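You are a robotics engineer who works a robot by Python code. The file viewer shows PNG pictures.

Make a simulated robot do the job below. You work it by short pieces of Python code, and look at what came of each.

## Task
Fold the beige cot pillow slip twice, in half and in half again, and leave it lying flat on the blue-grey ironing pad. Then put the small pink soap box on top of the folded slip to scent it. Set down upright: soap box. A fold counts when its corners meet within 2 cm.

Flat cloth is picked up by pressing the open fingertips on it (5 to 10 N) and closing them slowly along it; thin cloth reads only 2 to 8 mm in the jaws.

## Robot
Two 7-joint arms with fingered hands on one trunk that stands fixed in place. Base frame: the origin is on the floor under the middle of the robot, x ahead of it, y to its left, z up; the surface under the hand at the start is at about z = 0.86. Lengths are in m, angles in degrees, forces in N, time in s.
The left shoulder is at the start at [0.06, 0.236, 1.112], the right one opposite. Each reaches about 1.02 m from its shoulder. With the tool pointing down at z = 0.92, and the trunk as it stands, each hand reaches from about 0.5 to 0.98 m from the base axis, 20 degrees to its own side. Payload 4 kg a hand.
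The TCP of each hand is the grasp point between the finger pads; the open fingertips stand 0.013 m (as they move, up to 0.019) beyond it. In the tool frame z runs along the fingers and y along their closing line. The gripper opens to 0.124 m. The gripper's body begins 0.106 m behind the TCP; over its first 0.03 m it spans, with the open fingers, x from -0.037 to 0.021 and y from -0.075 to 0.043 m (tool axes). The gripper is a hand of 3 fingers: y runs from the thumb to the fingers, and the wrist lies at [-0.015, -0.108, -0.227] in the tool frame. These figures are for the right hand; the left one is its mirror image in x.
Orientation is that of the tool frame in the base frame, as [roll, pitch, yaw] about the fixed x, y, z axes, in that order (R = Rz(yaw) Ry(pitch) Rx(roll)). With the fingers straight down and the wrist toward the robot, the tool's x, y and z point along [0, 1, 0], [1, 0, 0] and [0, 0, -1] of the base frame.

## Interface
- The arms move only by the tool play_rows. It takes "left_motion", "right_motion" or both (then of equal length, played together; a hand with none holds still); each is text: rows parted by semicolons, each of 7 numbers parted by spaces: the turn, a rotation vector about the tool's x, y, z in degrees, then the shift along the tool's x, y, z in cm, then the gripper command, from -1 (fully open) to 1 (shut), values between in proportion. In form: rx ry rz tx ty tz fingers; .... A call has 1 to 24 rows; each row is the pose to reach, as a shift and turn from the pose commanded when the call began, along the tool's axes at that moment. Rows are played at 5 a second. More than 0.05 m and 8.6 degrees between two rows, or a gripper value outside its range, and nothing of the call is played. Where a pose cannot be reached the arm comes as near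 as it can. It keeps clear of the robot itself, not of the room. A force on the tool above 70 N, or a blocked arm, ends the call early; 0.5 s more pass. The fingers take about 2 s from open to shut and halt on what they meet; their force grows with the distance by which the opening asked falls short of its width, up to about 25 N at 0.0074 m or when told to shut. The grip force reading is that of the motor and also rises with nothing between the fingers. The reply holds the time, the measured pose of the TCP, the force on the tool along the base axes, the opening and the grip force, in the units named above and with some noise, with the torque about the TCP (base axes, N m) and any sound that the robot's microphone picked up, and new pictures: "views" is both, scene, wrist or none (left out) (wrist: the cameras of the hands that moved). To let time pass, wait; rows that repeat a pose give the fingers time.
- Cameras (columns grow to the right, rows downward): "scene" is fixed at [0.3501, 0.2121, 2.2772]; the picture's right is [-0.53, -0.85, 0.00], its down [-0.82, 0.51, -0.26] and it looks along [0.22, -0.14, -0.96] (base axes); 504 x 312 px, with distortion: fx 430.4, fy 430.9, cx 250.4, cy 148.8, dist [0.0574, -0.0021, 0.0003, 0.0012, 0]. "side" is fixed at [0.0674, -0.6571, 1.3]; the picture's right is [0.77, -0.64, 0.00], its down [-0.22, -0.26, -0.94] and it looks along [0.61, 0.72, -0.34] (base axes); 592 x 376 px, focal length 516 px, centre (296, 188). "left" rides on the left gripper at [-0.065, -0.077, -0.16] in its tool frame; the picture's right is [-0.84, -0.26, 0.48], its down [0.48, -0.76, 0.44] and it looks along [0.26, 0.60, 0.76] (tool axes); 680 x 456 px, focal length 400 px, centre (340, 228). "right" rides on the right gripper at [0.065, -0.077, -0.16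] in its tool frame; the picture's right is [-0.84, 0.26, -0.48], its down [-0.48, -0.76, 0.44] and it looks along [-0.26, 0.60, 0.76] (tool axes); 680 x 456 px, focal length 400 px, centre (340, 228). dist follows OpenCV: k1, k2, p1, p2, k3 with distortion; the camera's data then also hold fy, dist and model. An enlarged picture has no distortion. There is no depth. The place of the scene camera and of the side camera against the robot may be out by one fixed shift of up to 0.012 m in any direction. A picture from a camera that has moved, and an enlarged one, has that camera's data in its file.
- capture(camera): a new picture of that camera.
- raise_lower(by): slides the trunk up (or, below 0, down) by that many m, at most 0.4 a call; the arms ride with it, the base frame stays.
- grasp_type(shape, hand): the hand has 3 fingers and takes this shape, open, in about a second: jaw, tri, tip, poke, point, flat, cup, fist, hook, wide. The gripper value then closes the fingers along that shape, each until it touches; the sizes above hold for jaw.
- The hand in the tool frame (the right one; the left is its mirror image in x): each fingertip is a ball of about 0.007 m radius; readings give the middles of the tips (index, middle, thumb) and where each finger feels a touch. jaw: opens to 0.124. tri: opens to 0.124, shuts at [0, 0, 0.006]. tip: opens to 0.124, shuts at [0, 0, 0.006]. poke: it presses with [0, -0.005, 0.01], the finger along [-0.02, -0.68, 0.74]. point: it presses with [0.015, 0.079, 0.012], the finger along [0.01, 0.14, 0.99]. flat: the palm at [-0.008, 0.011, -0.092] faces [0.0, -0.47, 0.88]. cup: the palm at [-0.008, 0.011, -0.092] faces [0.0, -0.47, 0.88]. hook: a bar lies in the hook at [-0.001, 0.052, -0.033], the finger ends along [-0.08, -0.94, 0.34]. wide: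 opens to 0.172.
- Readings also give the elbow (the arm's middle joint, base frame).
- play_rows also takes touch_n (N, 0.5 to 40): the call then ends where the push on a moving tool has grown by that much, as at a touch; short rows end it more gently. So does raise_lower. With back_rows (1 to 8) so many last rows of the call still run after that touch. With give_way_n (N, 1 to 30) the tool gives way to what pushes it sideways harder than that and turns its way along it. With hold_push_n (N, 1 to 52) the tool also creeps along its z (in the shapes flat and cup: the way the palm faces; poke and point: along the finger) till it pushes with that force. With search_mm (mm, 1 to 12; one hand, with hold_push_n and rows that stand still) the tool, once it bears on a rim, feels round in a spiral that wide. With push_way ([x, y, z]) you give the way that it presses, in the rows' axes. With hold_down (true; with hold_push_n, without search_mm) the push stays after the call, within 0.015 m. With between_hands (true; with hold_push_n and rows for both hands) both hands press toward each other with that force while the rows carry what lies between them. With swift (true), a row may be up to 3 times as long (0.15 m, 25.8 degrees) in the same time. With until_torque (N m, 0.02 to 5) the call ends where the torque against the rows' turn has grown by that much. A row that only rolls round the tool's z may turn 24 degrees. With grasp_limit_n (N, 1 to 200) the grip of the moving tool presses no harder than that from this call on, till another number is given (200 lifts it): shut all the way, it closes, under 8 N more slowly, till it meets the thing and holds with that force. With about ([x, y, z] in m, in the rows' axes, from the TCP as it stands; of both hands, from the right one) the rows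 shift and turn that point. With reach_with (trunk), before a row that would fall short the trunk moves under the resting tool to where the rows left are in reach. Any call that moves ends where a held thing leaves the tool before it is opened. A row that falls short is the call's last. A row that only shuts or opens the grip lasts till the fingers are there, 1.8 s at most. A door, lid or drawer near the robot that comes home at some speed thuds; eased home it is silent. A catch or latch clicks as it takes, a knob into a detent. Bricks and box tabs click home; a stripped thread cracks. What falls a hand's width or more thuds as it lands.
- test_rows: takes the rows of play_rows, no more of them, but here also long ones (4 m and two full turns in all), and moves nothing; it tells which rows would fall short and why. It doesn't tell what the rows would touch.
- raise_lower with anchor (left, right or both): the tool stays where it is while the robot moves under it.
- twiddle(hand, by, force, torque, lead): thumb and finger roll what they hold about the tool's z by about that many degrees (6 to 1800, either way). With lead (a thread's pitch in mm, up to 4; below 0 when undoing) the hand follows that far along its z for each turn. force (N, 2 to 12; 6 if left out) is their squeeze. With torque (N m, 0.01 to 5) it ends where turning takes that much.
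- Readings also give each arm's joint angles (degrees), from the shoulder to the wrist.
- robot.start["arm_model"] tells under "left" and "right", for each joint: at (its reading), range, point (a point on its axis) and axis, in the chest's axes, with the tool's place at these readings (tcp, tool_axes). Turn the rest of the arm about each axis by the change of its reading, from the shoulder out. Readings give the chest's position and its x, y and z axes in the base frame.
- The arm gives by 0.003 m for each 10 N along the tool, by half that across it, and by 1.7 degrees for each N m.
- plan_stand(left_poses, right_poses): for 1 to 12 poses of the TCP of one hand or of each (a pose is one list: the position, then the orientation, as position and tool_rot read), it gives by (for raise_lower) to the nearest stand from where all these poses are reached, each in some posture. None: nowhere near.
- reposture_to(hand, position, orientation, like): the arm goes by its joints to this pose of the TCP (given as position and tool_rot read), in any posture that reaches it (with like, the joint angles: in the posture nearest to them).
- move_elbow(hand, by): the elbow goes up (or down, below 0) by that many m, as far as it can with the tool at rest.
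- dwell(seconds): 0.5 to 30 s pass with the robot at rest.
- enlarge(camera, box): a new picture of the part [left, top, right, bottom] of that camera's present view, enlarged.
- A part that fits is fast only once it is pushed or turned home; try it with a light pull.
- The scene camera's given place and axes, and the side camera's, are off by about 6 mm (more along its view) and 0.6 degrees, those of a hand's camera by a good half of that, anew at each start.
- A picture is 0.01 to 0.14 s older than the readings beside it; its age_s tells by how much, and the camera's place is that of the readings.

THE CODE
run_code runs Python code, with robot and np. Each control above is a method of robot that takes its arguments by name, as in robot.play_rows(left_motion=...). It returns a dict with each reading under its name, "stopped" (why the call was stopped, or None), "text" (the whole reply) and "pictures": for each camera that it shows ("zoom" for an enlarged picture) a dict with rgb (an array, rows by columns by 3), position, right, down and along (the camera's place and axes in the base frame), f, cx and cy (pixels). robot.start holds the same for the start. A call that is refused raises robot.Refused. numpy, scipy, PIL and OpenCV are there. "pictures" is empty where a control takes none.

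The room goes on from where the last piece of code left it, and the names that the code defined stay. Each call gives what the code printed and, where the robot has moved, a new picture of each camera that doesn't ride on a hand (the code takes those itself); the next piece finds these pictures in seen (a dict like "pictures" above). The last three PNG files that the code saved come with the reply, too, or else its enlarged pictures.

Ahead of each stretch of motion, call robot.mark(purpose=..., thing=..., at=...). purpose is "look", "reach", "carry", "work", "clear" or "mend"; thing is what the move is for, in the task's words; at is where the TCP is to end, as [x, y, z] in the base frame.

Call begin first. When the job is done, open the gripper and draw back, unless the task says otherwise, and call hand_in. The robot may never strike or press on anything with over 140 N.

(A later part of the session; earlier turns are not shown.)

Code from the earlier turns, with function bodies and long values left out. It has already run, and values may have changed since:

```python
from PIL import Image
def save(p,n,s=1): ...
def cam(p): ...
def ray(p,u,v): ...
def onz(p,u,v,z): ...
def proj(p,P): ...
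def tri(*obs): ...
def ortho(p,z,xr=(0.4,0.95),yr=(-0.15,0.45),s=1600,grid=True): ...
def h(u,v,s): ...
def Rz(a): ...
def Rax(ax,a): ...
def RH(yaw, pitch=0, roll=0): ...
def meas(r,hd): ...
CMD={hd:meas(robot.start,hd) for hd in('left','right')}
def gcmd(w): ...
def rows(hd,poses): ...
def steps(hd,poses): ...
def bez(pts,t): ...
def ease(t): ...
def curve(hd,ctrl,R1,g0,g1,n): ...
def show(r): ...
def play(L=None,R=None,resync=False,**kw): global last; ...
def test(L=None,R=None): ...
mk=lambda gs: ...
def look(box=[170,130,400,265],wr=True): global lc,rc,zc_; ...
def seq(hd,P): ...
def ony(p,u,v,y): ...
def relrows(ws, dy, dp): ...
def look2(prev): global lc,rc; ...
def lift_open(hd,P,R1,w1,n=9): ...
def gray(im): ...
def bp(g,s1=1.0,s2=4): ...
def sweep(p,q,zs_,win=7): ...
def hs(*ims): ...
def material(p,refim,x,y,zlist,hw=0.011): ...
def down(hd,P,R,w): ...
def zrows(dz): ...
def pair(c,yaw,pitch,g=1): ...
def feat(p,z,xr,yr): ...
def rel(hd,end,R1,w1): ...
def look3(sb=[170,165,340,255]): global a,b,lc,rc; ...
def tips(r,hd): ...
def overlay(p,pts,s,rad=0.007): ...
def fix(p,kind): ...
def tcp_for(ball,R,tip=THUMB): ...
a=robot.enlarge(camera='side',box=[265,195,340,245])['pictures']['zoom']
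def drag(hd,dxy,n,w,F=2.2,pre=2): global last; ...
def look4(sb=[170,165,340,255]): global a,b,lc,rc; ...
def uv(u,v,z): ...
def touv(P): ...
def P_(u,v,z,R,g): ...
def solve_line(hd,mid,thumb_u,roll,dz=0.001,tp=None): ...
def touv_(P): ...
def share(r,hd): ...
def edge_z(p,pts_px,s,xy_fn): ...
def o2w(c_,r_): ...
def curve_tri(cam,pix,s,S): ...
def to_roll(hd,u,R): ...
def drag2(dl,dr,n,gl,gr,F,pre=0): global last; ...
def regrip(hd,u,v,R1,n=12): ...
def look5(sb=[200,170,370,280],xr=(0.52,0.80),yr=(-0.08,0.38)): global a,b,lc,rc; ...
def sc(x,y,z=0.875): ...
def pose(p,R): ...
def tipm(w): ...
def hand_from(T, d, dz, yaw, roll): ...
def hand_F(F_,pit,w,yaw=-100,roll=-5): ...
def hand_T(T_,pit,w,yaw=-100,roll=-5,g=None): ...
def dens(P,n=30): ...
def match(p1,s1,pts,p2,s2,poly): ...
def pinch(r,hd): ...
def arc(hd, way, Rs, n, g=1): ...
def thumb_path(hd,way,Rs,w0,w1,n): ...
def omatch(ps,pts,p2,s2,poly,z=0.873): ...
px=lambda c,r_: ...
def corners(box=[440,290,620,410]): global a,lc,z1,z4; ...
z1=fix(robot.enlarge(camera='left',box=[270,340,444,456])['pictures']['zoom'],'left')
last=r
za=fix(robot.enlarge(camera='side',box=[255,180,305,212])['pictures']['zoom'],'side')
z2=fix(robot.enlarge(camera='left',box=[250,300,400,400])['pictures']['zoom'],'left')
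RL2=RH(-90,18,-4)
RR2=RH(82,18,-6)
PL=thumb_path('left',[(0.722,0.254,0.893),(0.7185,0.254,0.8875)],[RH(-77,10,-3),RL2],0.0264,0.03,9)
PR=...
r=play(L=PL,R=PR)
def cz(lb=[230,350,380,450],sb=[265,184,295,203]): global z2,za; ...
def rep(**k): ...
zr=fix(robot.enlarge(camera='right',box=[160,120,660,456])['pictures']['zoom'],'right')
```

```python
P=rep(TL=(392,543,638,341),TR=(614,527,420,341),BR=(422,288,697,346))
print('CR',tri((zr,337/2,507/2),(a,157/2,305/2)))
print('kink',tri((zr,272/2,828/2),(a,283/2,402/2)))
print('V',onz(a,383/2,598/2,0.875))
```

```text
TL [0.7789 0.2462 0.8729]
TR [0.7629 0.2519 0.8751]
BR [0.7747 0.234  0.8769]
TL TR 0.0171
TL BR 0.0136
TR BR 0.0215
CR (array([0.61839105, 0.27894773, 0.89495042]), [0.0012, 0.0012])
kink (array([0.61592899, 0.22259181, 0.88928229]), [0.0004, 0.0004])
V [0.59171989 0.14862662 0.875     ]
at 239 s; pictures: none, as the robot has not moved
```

```python
print('T-right edge',[onz(z1,u/1.5,v/1.5,0.874)[:2].round(4).tolist() for u,v in[(400,560),(600,537),(750,513),(900,503),(1015,502)]])
print('B-right edge',[onz(z1,u/1.5,v/1.5,0.879)[:2].round(4).tolist() for u,v in[(400,443),(510,403),(650,376),(850,372),(980,378)]])
CMD['left']=meas(last,'left'); CMD['right']=meas(last,'right')
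PL=thumb_path('left',[(0.709,0.259,0.889),(0.697,0.2625,0.8835)],[RL2,RL2],0.03,0.03,6)
PR=thumb_path('right',[(0.631,0.244,0.899),(0.6295,0.243,0.893)],[RR2,RR2],0.025,0.025,6)
test(L=PL,R=PR)
```

```text
T-right edge [[0.7401, 0.2615], [0.7069, 0.2693], [0.6847, 0.2735], [0.6654, 0.2791], [0.6524, 0.2838]]
B-right edge [[0.7355, 0.2446], [0.7149, 0.2454], [0.6913, 0.2503], [0.6636, 0.2618], [0.6486, 0.2694]]
L steps [0.005 0.184]
R steps [0.003 0.061]
every row is in reach
left fingertips at the last pose, as now bent (base frame): [[0.689, 0.221, 0.901], [0.706, 0.221, 0.9], [0.696, 0.263, 0.884]]
right fingertips at the last pose, as now bent (base frame): [[0.627, 0.282, 0.909], [0.644, 0.279, 0.912], [0.632, 0.243, 0.894]]
at 239 s; pictures: scene, side
```

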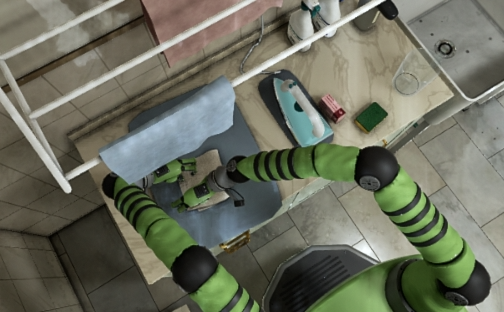

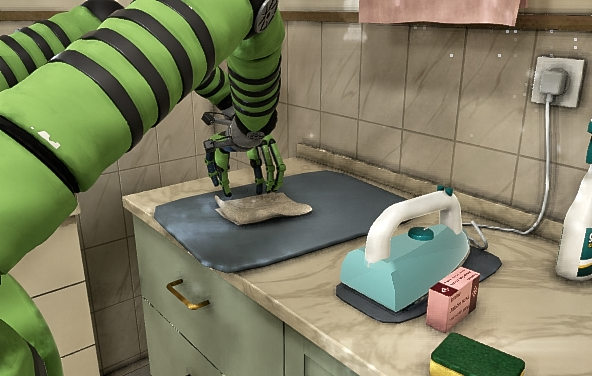

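```python
robot.mark(purpose='work',thing='beige cot pillow slip',at=[0.704,0.238,0.895])
r=play(L=PL,R=PR)
print(tips(r,'left').round(4),tips(r,'right').round(4))
r=drag('left',(0.0075,-0.004),n=6,w=0.03,F=1.6,pre=4)
corners([200,250,560,456]); cz([200,330,350,430])
```

```text
t 240.4 stopped None
left position=[0.6983, 0.2424, 0.8978] tool_rot=[161.7, 3.9, -0.2] contact_force=[-0.4, -0.7, -0.5] torque=[0.0, 0.02, -0.03] width=0.0309 grasp_force=0.0 elbow=[0.4189, 0.3181, 1.2715] joint angles=[0.6, 58.2, -28.1, 66.4, -124.1, -83.9, 53.3] fingertips=[[-0.0078, 0.0212, 0.0053], [0.0095, 0.0221, 0.0053], [0.0003, -0.0235, 0.0083]]
right position=[0.6323, 0.2611, 0.9071] tool_rot=[162.0, 6.1, 172.3] contact_force=[-0.3, 1.3, 0.0] torque=[0.03, 0.01, 0.01] width=0.0263 grasp_force=0.0 elbow=[0.4056, -0.1573, 1.292] joint angles=[-20.5, 63.2, 13.0, 82.0, -125.3, -18.2, 66.3] fingertips=[[0.0087, 0.0197, 0.0041], [-0.0094, 0.0195, 0.0038], [-0.0005, -0.0214, 0.0081]]
{"left joints allow a turn about the tool's z of": [60.0, -130.0], "right joints allow a turn about the tool's z of": [170.0, -80.0]}
[[0.6906 0.2206 0.9   ]
 [0.7078 0.2197 0.8991]
 [0.6976 0.2621 0.8826]] [[0.6262 0.2821 0.9084]
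 [0.644  0.2794 0.9105]
 [0.6319 0.2431 0.8929]]
t 242.7 stopped None
left position=[0.7038, 0.2391, 0.8936] tool_rot=[161.8, 4.0, -0.2] contact_force=[-2.2, 0.7, 4.0] torque=[0.06, 0.03, 0.03] width=0.0311 grasp_force=0.1 elbow=[0.4195, 0.3178, 1.2655] joint angles=[0.7, 59.6, -28.0, 64.3, -123.9, -84.2, 54.3] fingertips=[[-0.0078, 0.0212, 0.0053], [0.0095, 0.0221, 0.0053], [0.0003, -0.0235, 0.0083]]
right position=[0.6322, 0.2611, 0.9069] tool_rot=[162.0, 6.1, 172.3] contact_force=[-0.2, -0.6, 0.3] torque=[-0.03, 0.01, -0.02] width=0.0263 grasp_force=0.1 elbow=[0.405, -0.1554, 1.2932] joint angles=[-20.5, 63.2, 13.0, 82.0, -125.3, -18.2, 66.3] fingertips=[[0.0087, 0.0197, 0.0041], [-0.0094, 0.0195, 0.0038], [-0.0005, -0.0214, 0.0081]]
{"left joints allow a turn about the tool's z of": [60.0, -130.0]}
[[0.6961 0.2173 0.8957]
 [0.7133 0.2164 0.8948]
 [0.7031 0.2588 0.8784]]
at 243 s; pictures: scene, side, z4.png, z2.png, a.png
```

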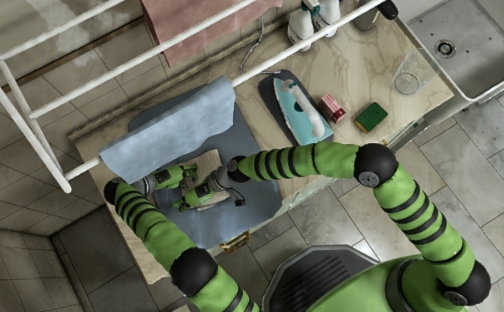

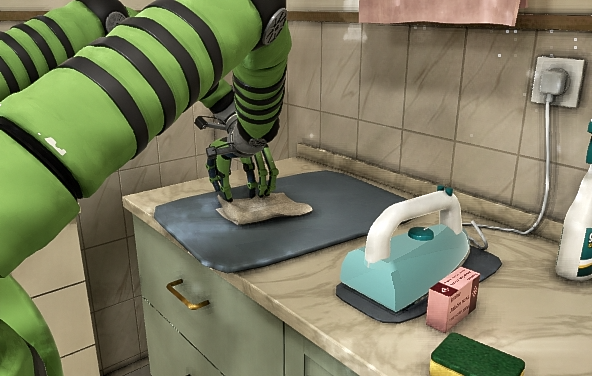

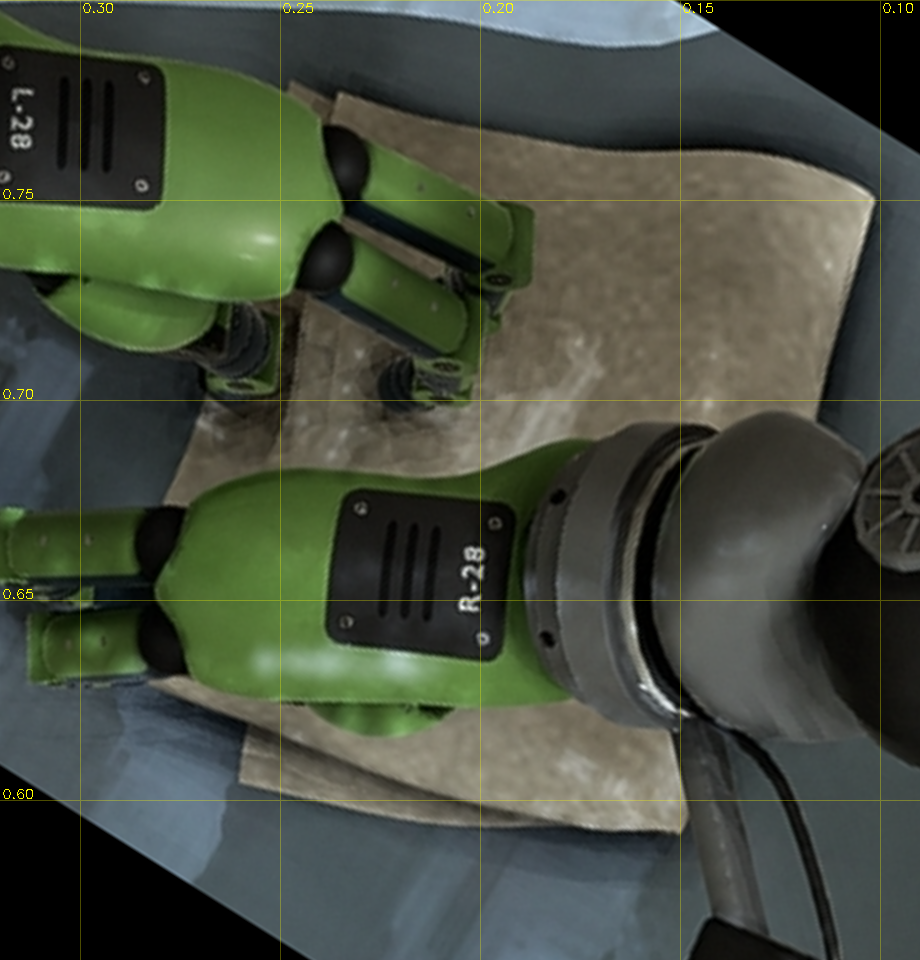

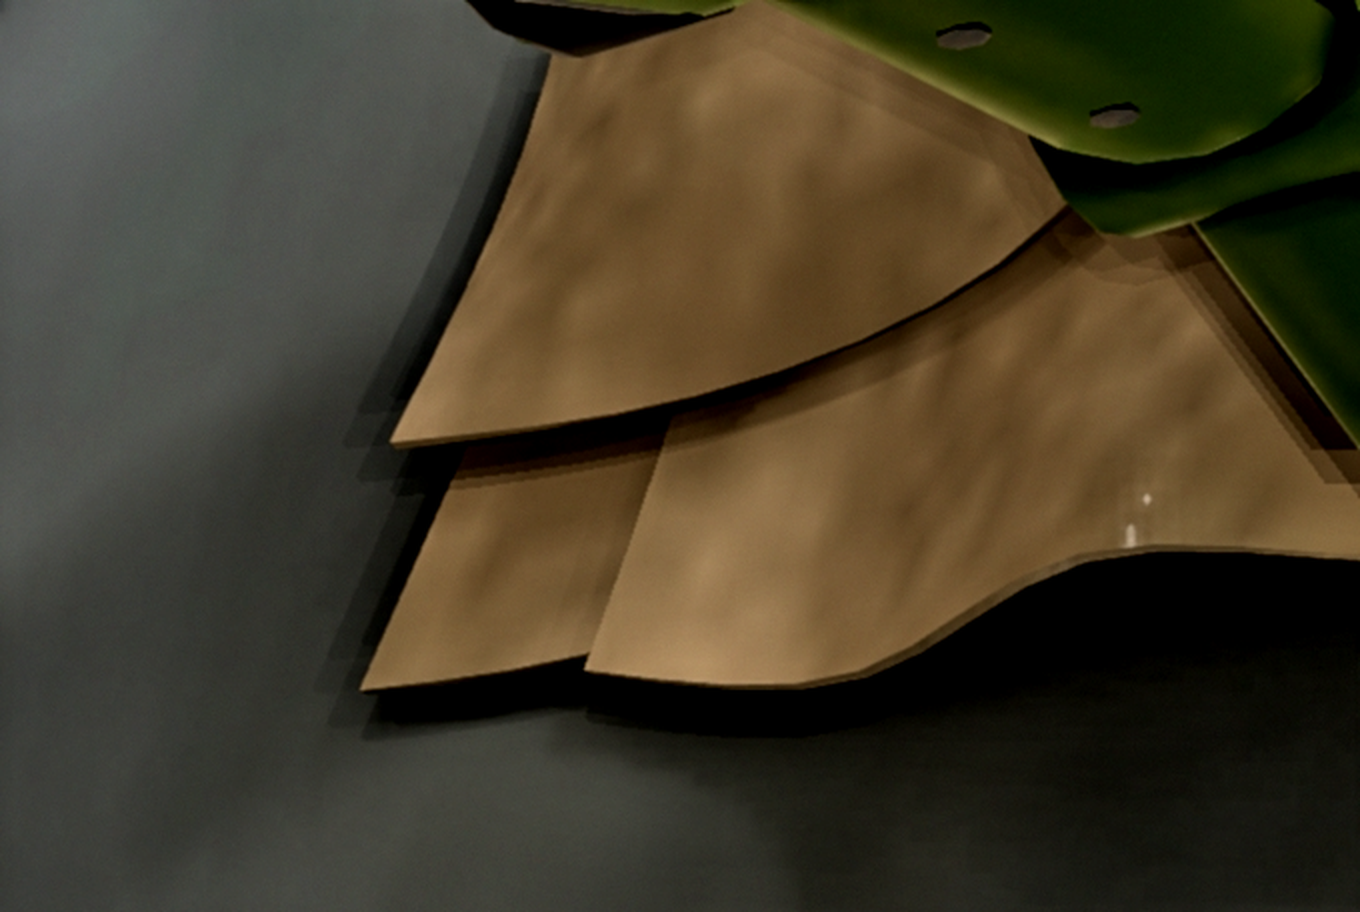

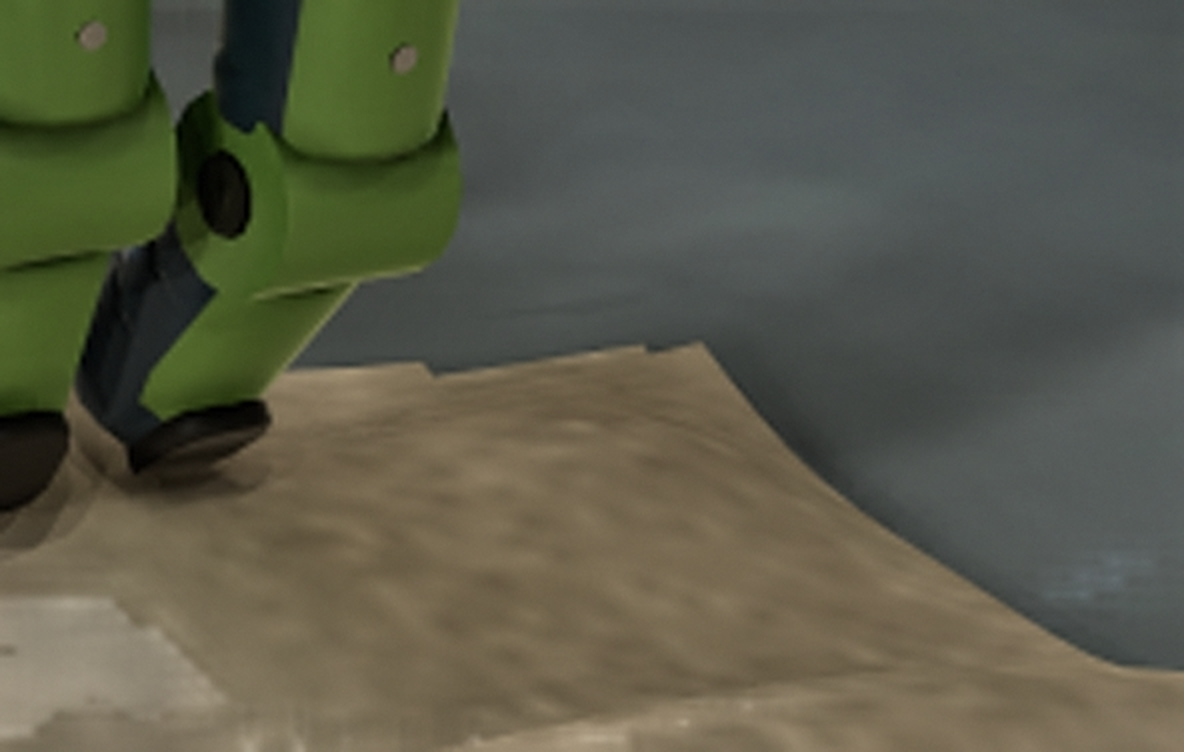

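```python
save(a,'a.png',2)
zr=fix(robot.enlarge(camera='right',box=[160,200,560,456])['pictures']['zoom'],'right'); save(zr,'zr.png',2)
zl=fix(robot.enlarge(camera='left',box=[330,230,680,456])['pictures']['zoom'],'left'); save(zl,'zl.png',2)
```

```text
at 243 s; pictures: a.png, zr.png, zl.png
```

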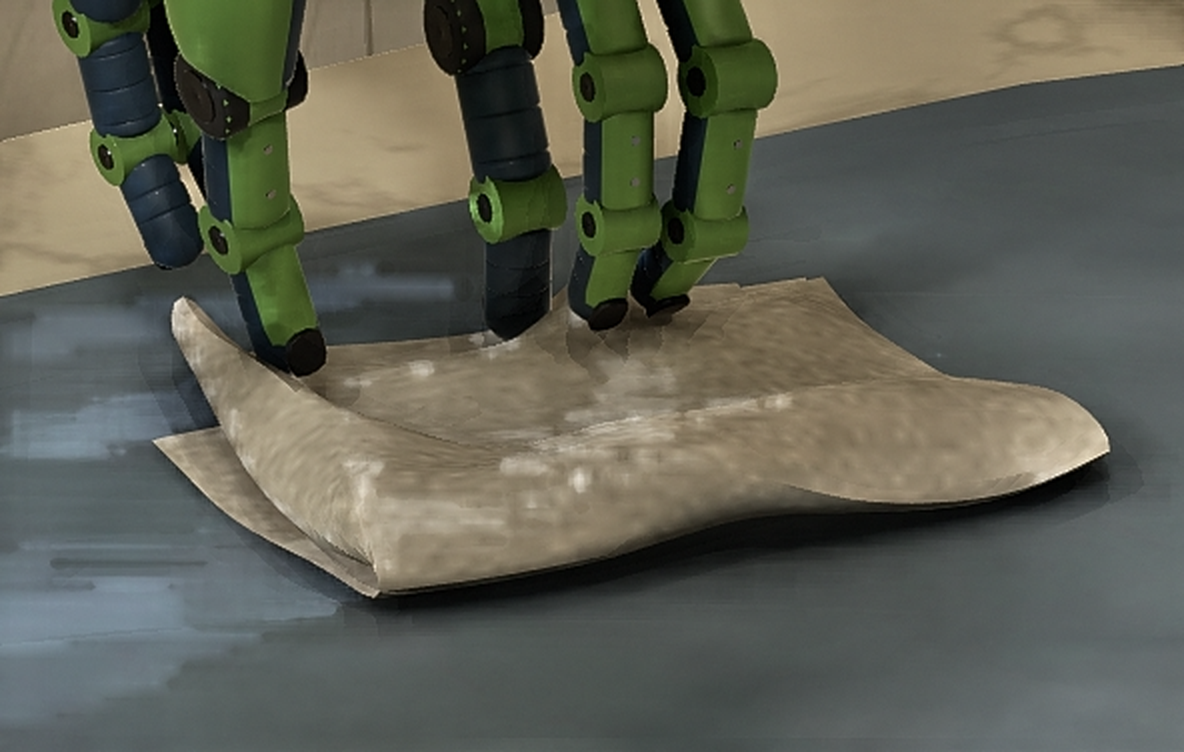

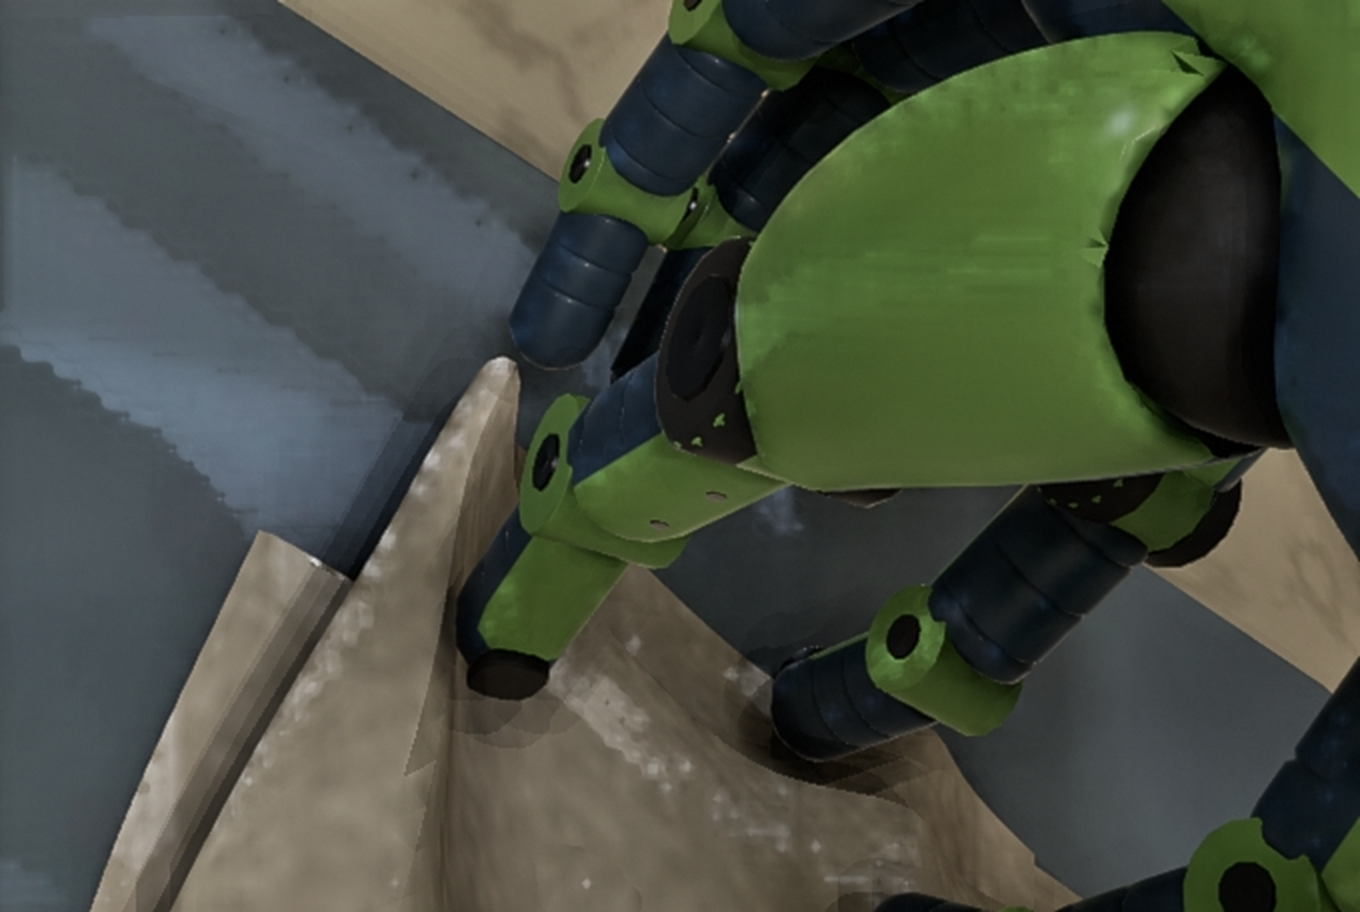

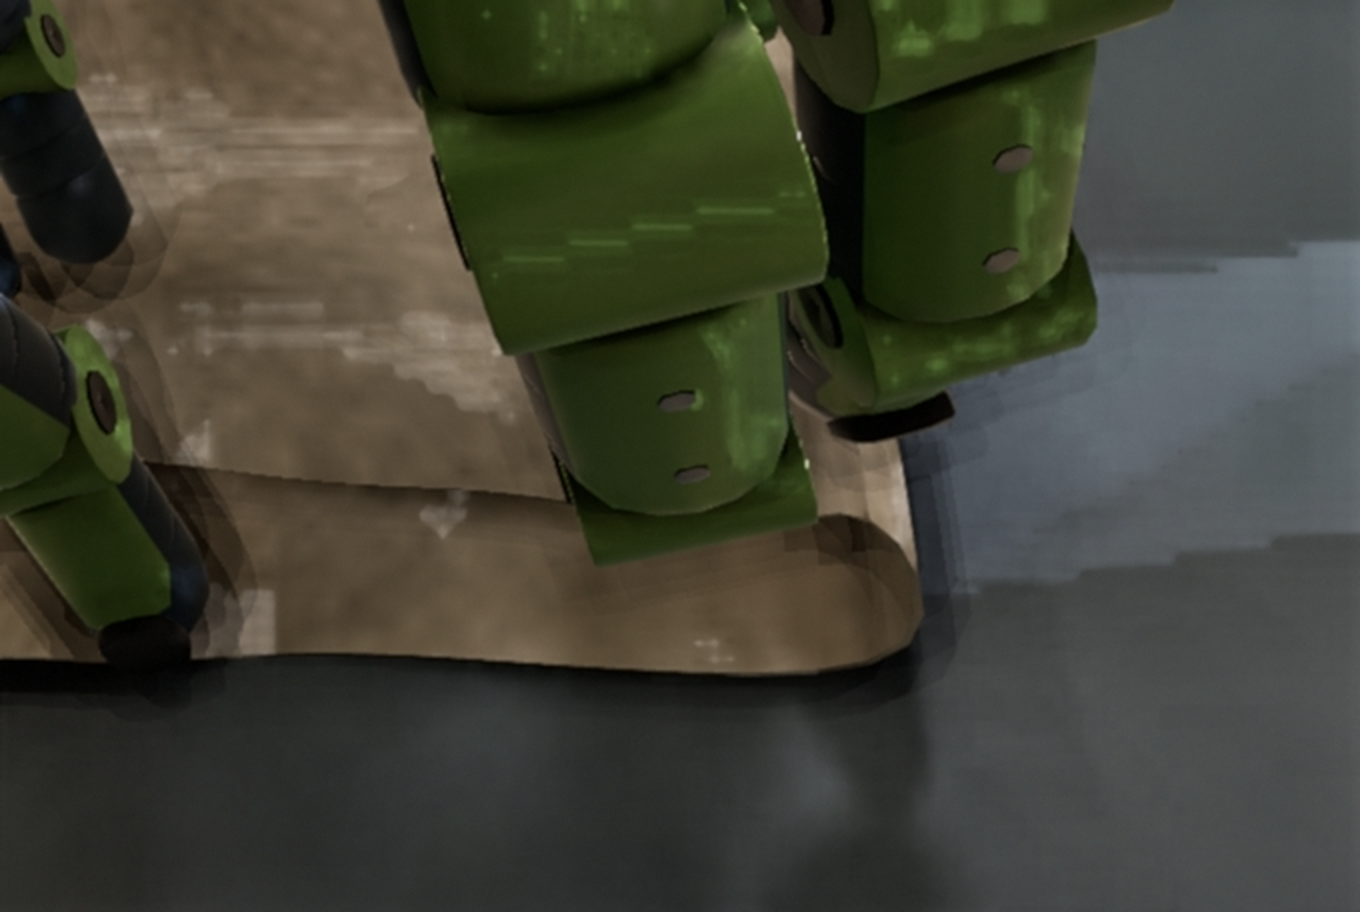

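```python
robot.mark(purpose='work',thing='beige cot pillow slip',at=[0.614,0.26,0.898])
CMD['right']=meas(last,'right')
PR=thumb_path('right',[(0.621,0.2425,0.891),(0.6125,0.242,0.8835)],[RR2,RR2],0.025,0.025,8)
r=play(R=PR+[PR[-1]]*2)
print(tips(r,'left').round(4),tips(r,'right').round(4))
corners([200,250,560,456]); save(a,'c.png',2); cz([200,330,350,430])
```

```text
t 244.8 stopped None
left position=[0.7056, 0.2386, 0.8937] tool_rot=[161.7, 3.9, -0.3] contact_force=[-0.4, -0.1, 1.1] torque=[-0.01, -0.01, -0.01] width=0.0293 grasp_force=0.0 elbow=[0.4202, 0.3195, 1.2667] joint angles=[0.7, 59.6, -27.9, 64.2, -123.8, -84.2, 54.3] fingertips=[[-0.0078, 0.0212, 0.0053], [0.0095, 0.0221, 0.0053], [0.0003, -0.0222, 0.0081]]
right position=[0.614, 0.2589, 0.898] tool_rot=[161.9, 6.0, 171.7] contact_force=[-0.1, 0.7, 0.9] torque=[0.01, 0.0, -0.02] width=0.0263 grasp_force=0.0 elbow=[0.4127, -0.1715, 1.2937] joint angles=[-17.7, 62.9, 17.5, 86.5, -123.0, -13.3, 61.5] fingertips=[[0.0087, 0.0197, 0.0041], [-0.0094, 0.0195, 0.0038], [-0.0005, -0.0214, 0.0081]]
{'left_mean force': [0.12, 0.36, 1.02], 'right_mean force': [-0.27, -0.01, 0.31], "right joints allow a turn about the tool's z of": [170.0, -110.0]}
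[[0.6978 0.2168 0.8959]
 [0.7151 0.2159 0.895 ]
 [0.705  0.2571 0.8791]] [[0.6081 0.28   0.8993]
 [0.6258 0.2771 0.9014]
 [0.6134 0.241  0.8838]]
at 245 s; pictures: scene, side, c.png, z2.png, a.png
```

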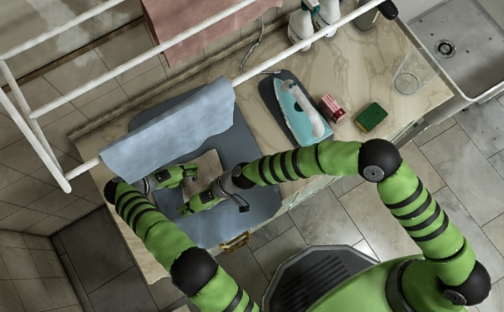

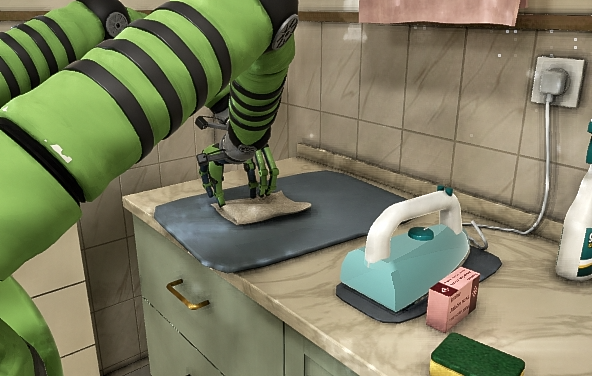

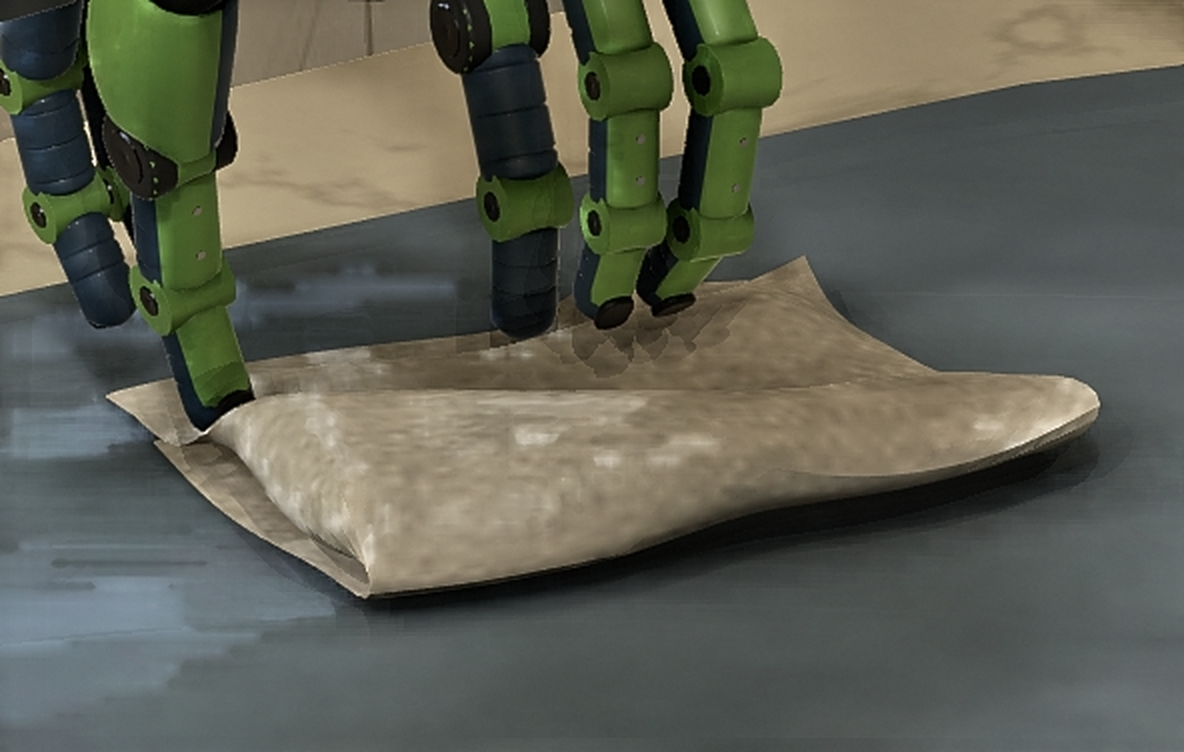

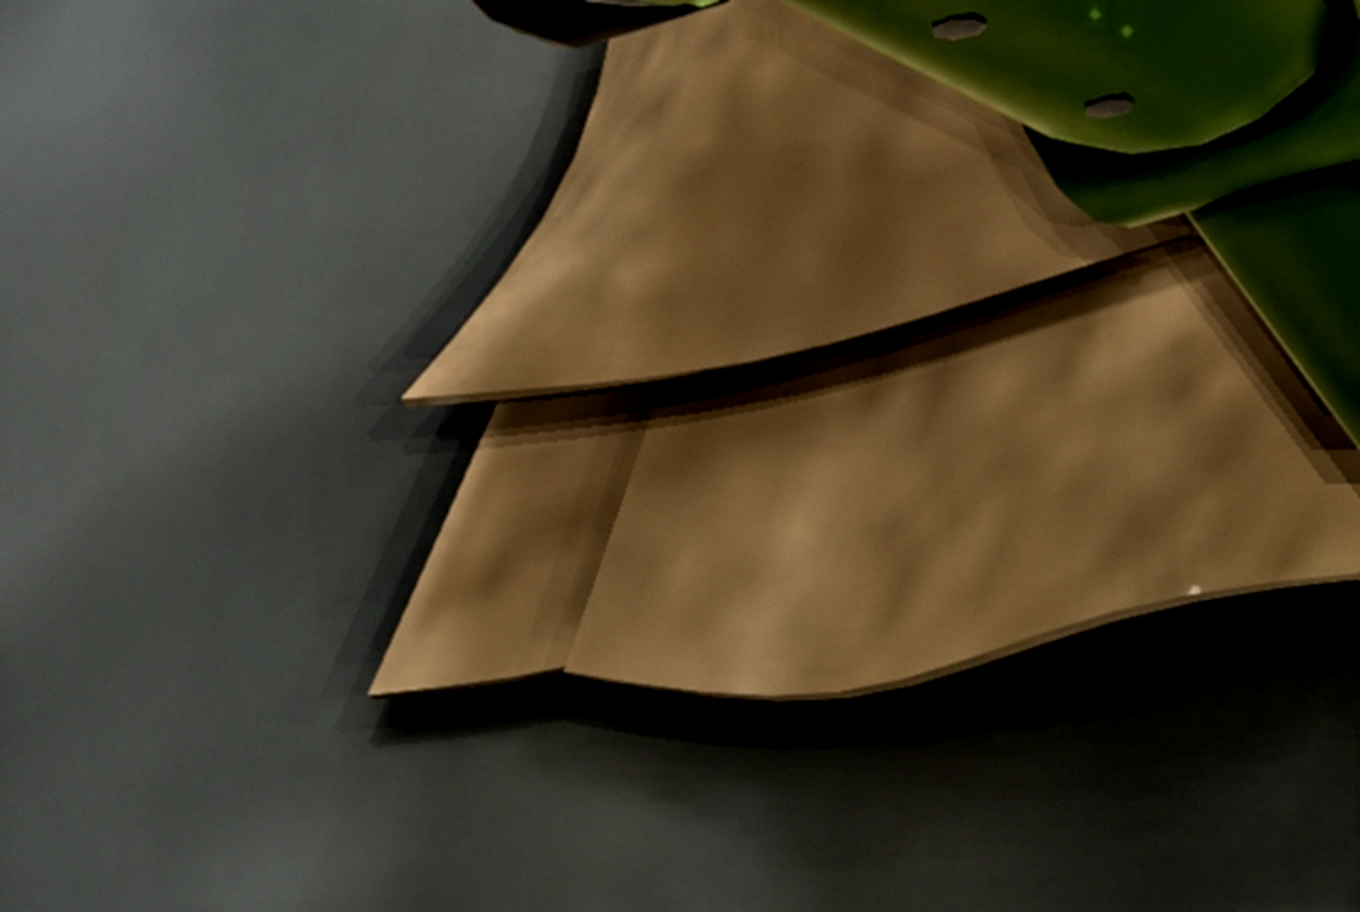

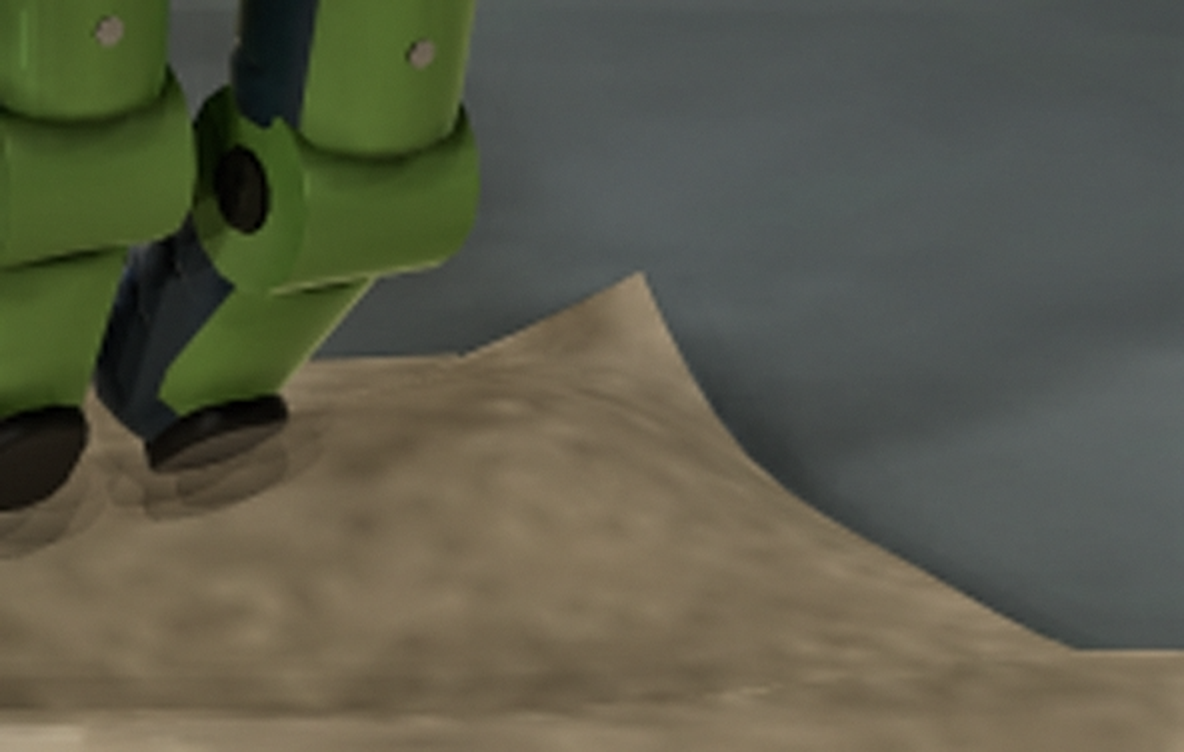

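```python
P=rep(TL=(370,694,0.8735),TR=(565,668,0.8755),BR=(402,400,641,272))
zr=fix(robot.enlarge(camera='right',box=[160,200,560,456])['pictures']['zoom'],'right'); save(zr,'zr.png',2)
zl=fix(robot.enlarge(camera='left',box=[220,150,680,456])['pictures']['zoom'],'left'); save(zl,'zl.png',2)
Image.open('z4.png').save('o1.png')
```

```text
TL [0.7768 0.2457 0.8735]
TR [0.7617 0.2506 0.8755]
BR [0.7696 0.2346 0.8832]
TL TR 0.016
TL BR 0.0164
TR BR 0.0195
at 245 s; pictures: zr.png, zl.png, o1.png
```

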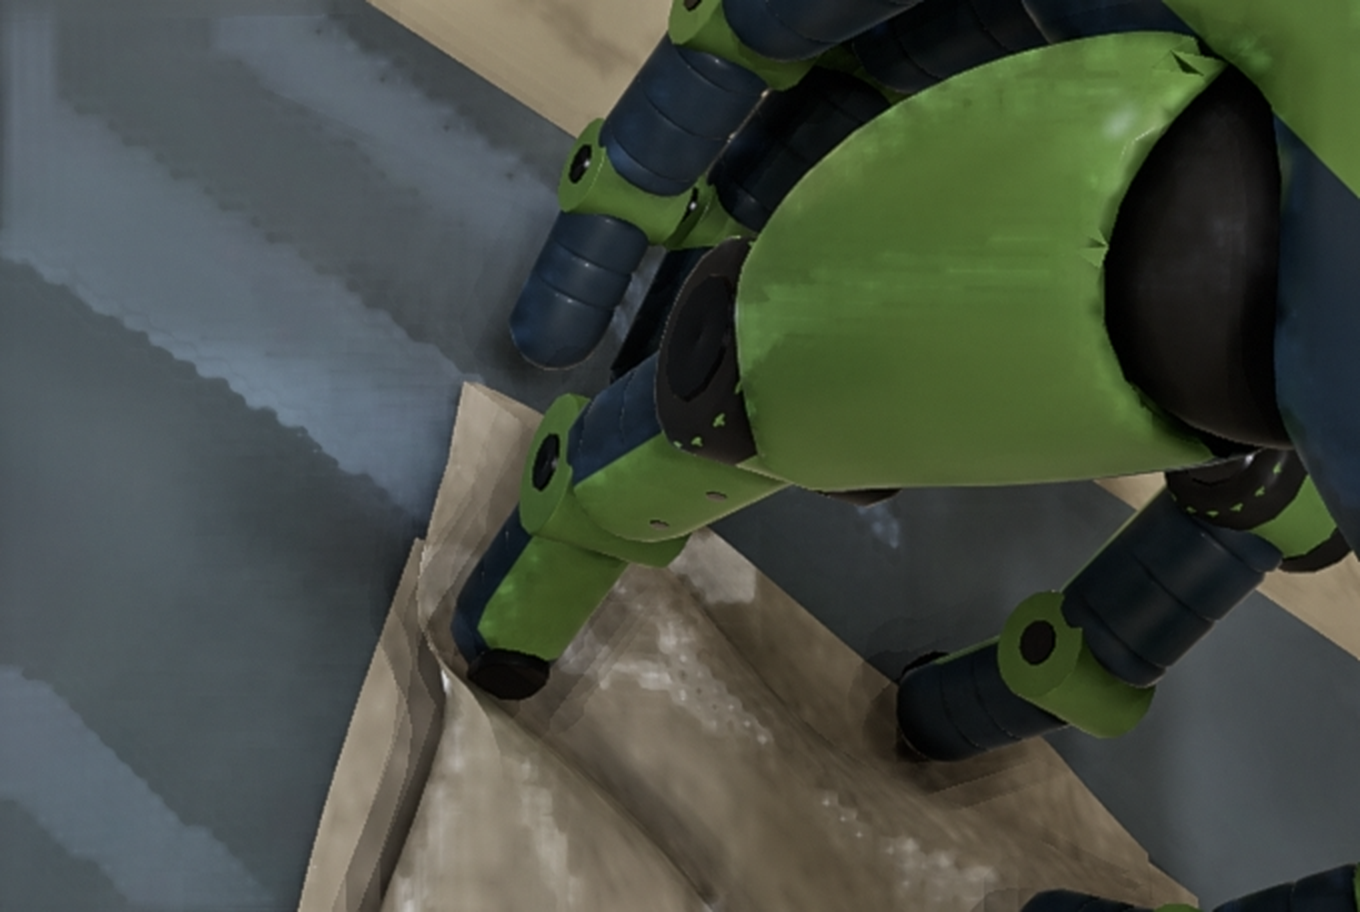

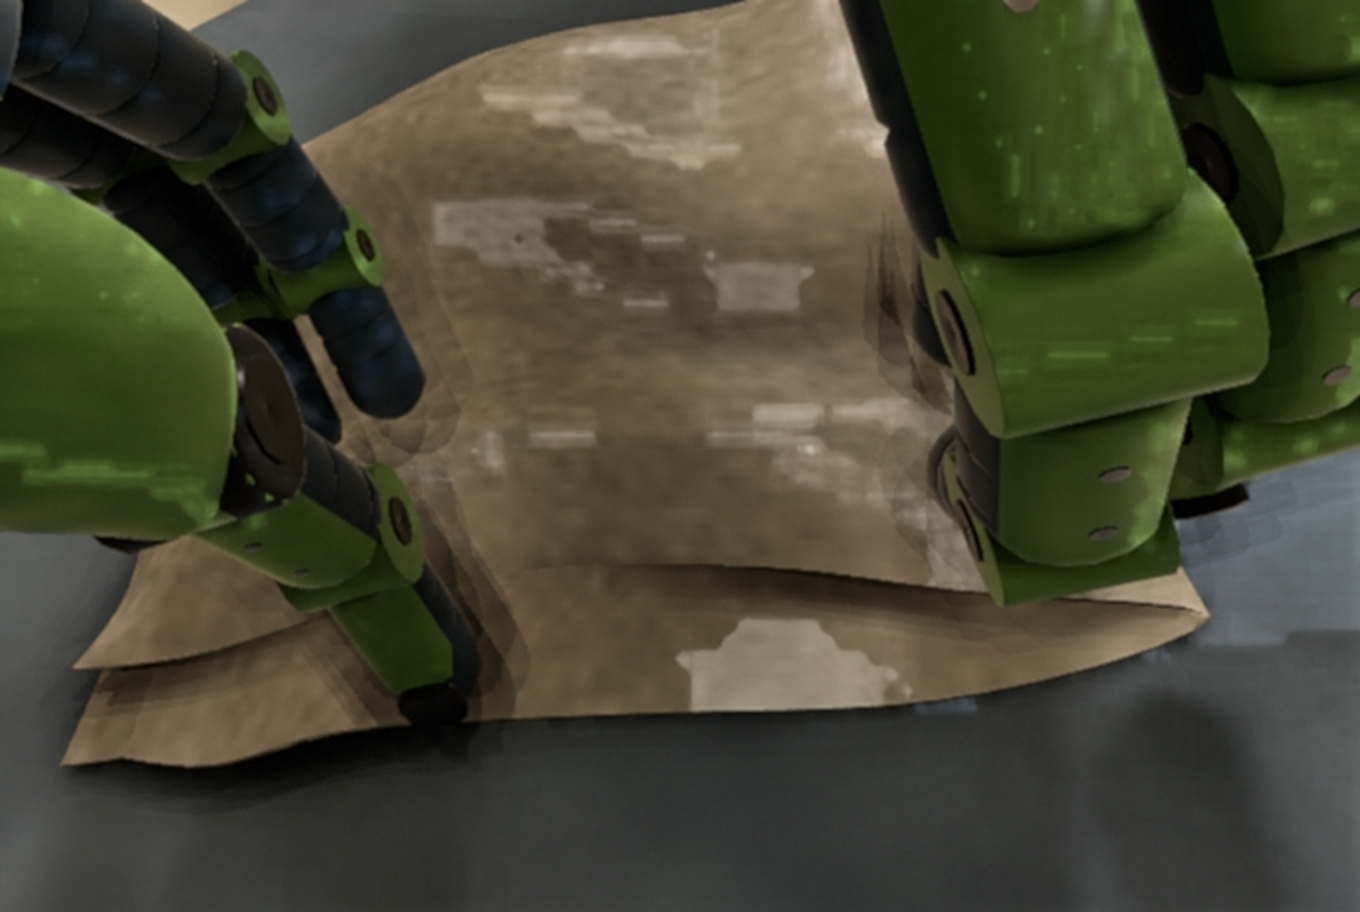

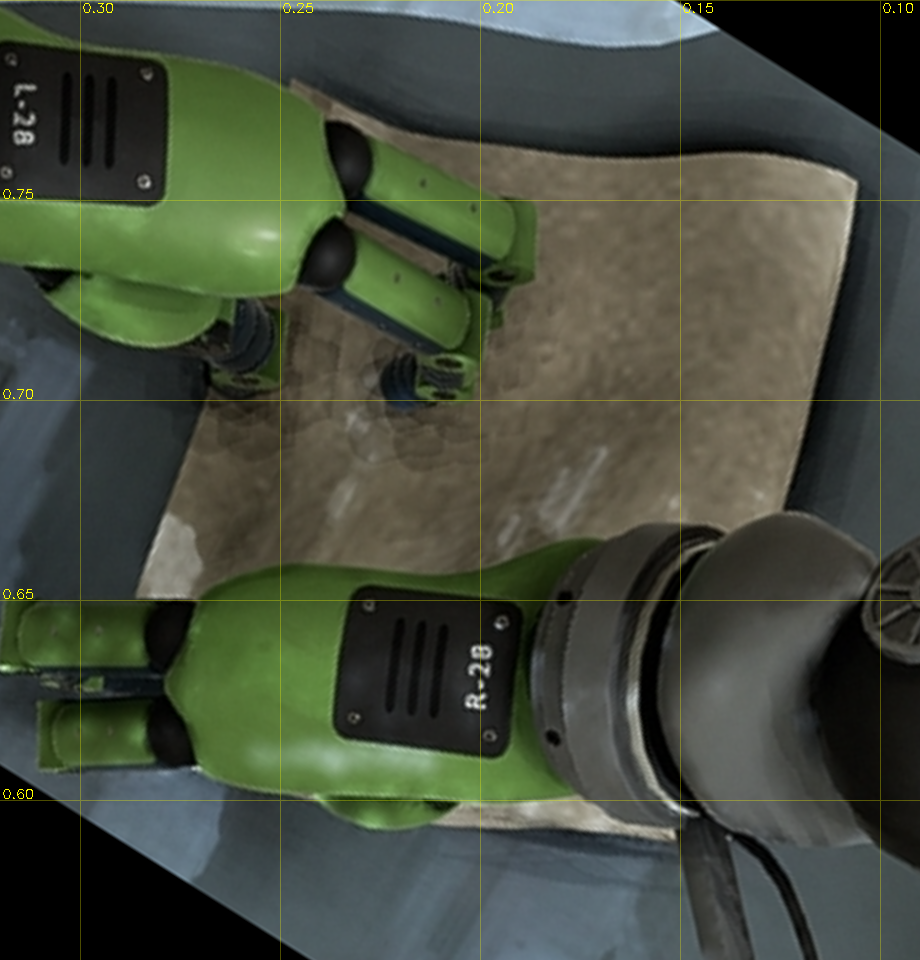

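```python
robot.mark(purpose='work',thing='beige cot pillow slip',at=[0.725,0.233,0.908])
CMD['left']=meas(last,'left')
p0,R0=CMD['right']
PR=[(p0+np.array([0,0,-0.0027])*ease(min(1,i/3)),R0,gcmd(0.025)) for i in range(1,7)]
PL=thumb_path('left',[(0.707,0.2585,0.891),(0.724,0.253,0.894)],[RL2,RL2],0.03,0.03,6)
r=play(L=PL,R=PR)
print(tips(r,'left').round(4),tips(r,'right').round(4))
corners([200,250,560,456]); save(a,'c.png',2); cz([230,340,380,440])
```

```text
t 246.8 stopped None
left position=[0.7239, 0.2345, 0.9085] tool_rot=[162.2, 3.8, -0.2] contact_force=[0.3, 0.1, 0.6] torque=[-0.01, 0.0, 0.02] width=0.0304 grasp_force=0.0 elbow=[0.424, 0.3142, 1.2558] joint angles=[0.6, 61.2, -28.0, 58.7, -123.6, -85.8, 57.9] fingertips=[[-0.0078, 0.0212, 0.0053], [0.0095, 0.0221, 0.0053], [0.0006, -0.0224, 0.0069]]
right position=[0.6133, 0.2585, 0.896] tool_rot=[162.0, 6.0, 171.9] contact_force=[-0.2, 0.1, 1.6] torque=[0.02, -0.01, -0.02] width=0.0263 grasp_force=0.1 elbow=[0.4132, -0.1695, 1.2904] joint angles=[-17.5, 63.2, 17.6, 86.4, -122.9, -13.2, 61.2] fingertips=[[0.0087, 0.0197, 0.0041], [-0.0094, 0.0195, 0.0038], [-0.0002, -0.02, 0.0078]]
{"left joints allow a turn about the tool's z of": [40.0, -120.0], "right joints allow a turn about the tool's z of": [170.0, -110.0]}
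[[0.7161 0.2127 0.9104]
 [0.7334 0.2118 0.9096]
 [0.7237 0.2537 0.8951]] [[0.6073 0.2796 0.8973]
 [0.6251 0.2767 0.8994]
 [0.6126 0.2418 0.8825]]
at 247 s; pictures: scene, side, c.png, z2.png, a.png
```

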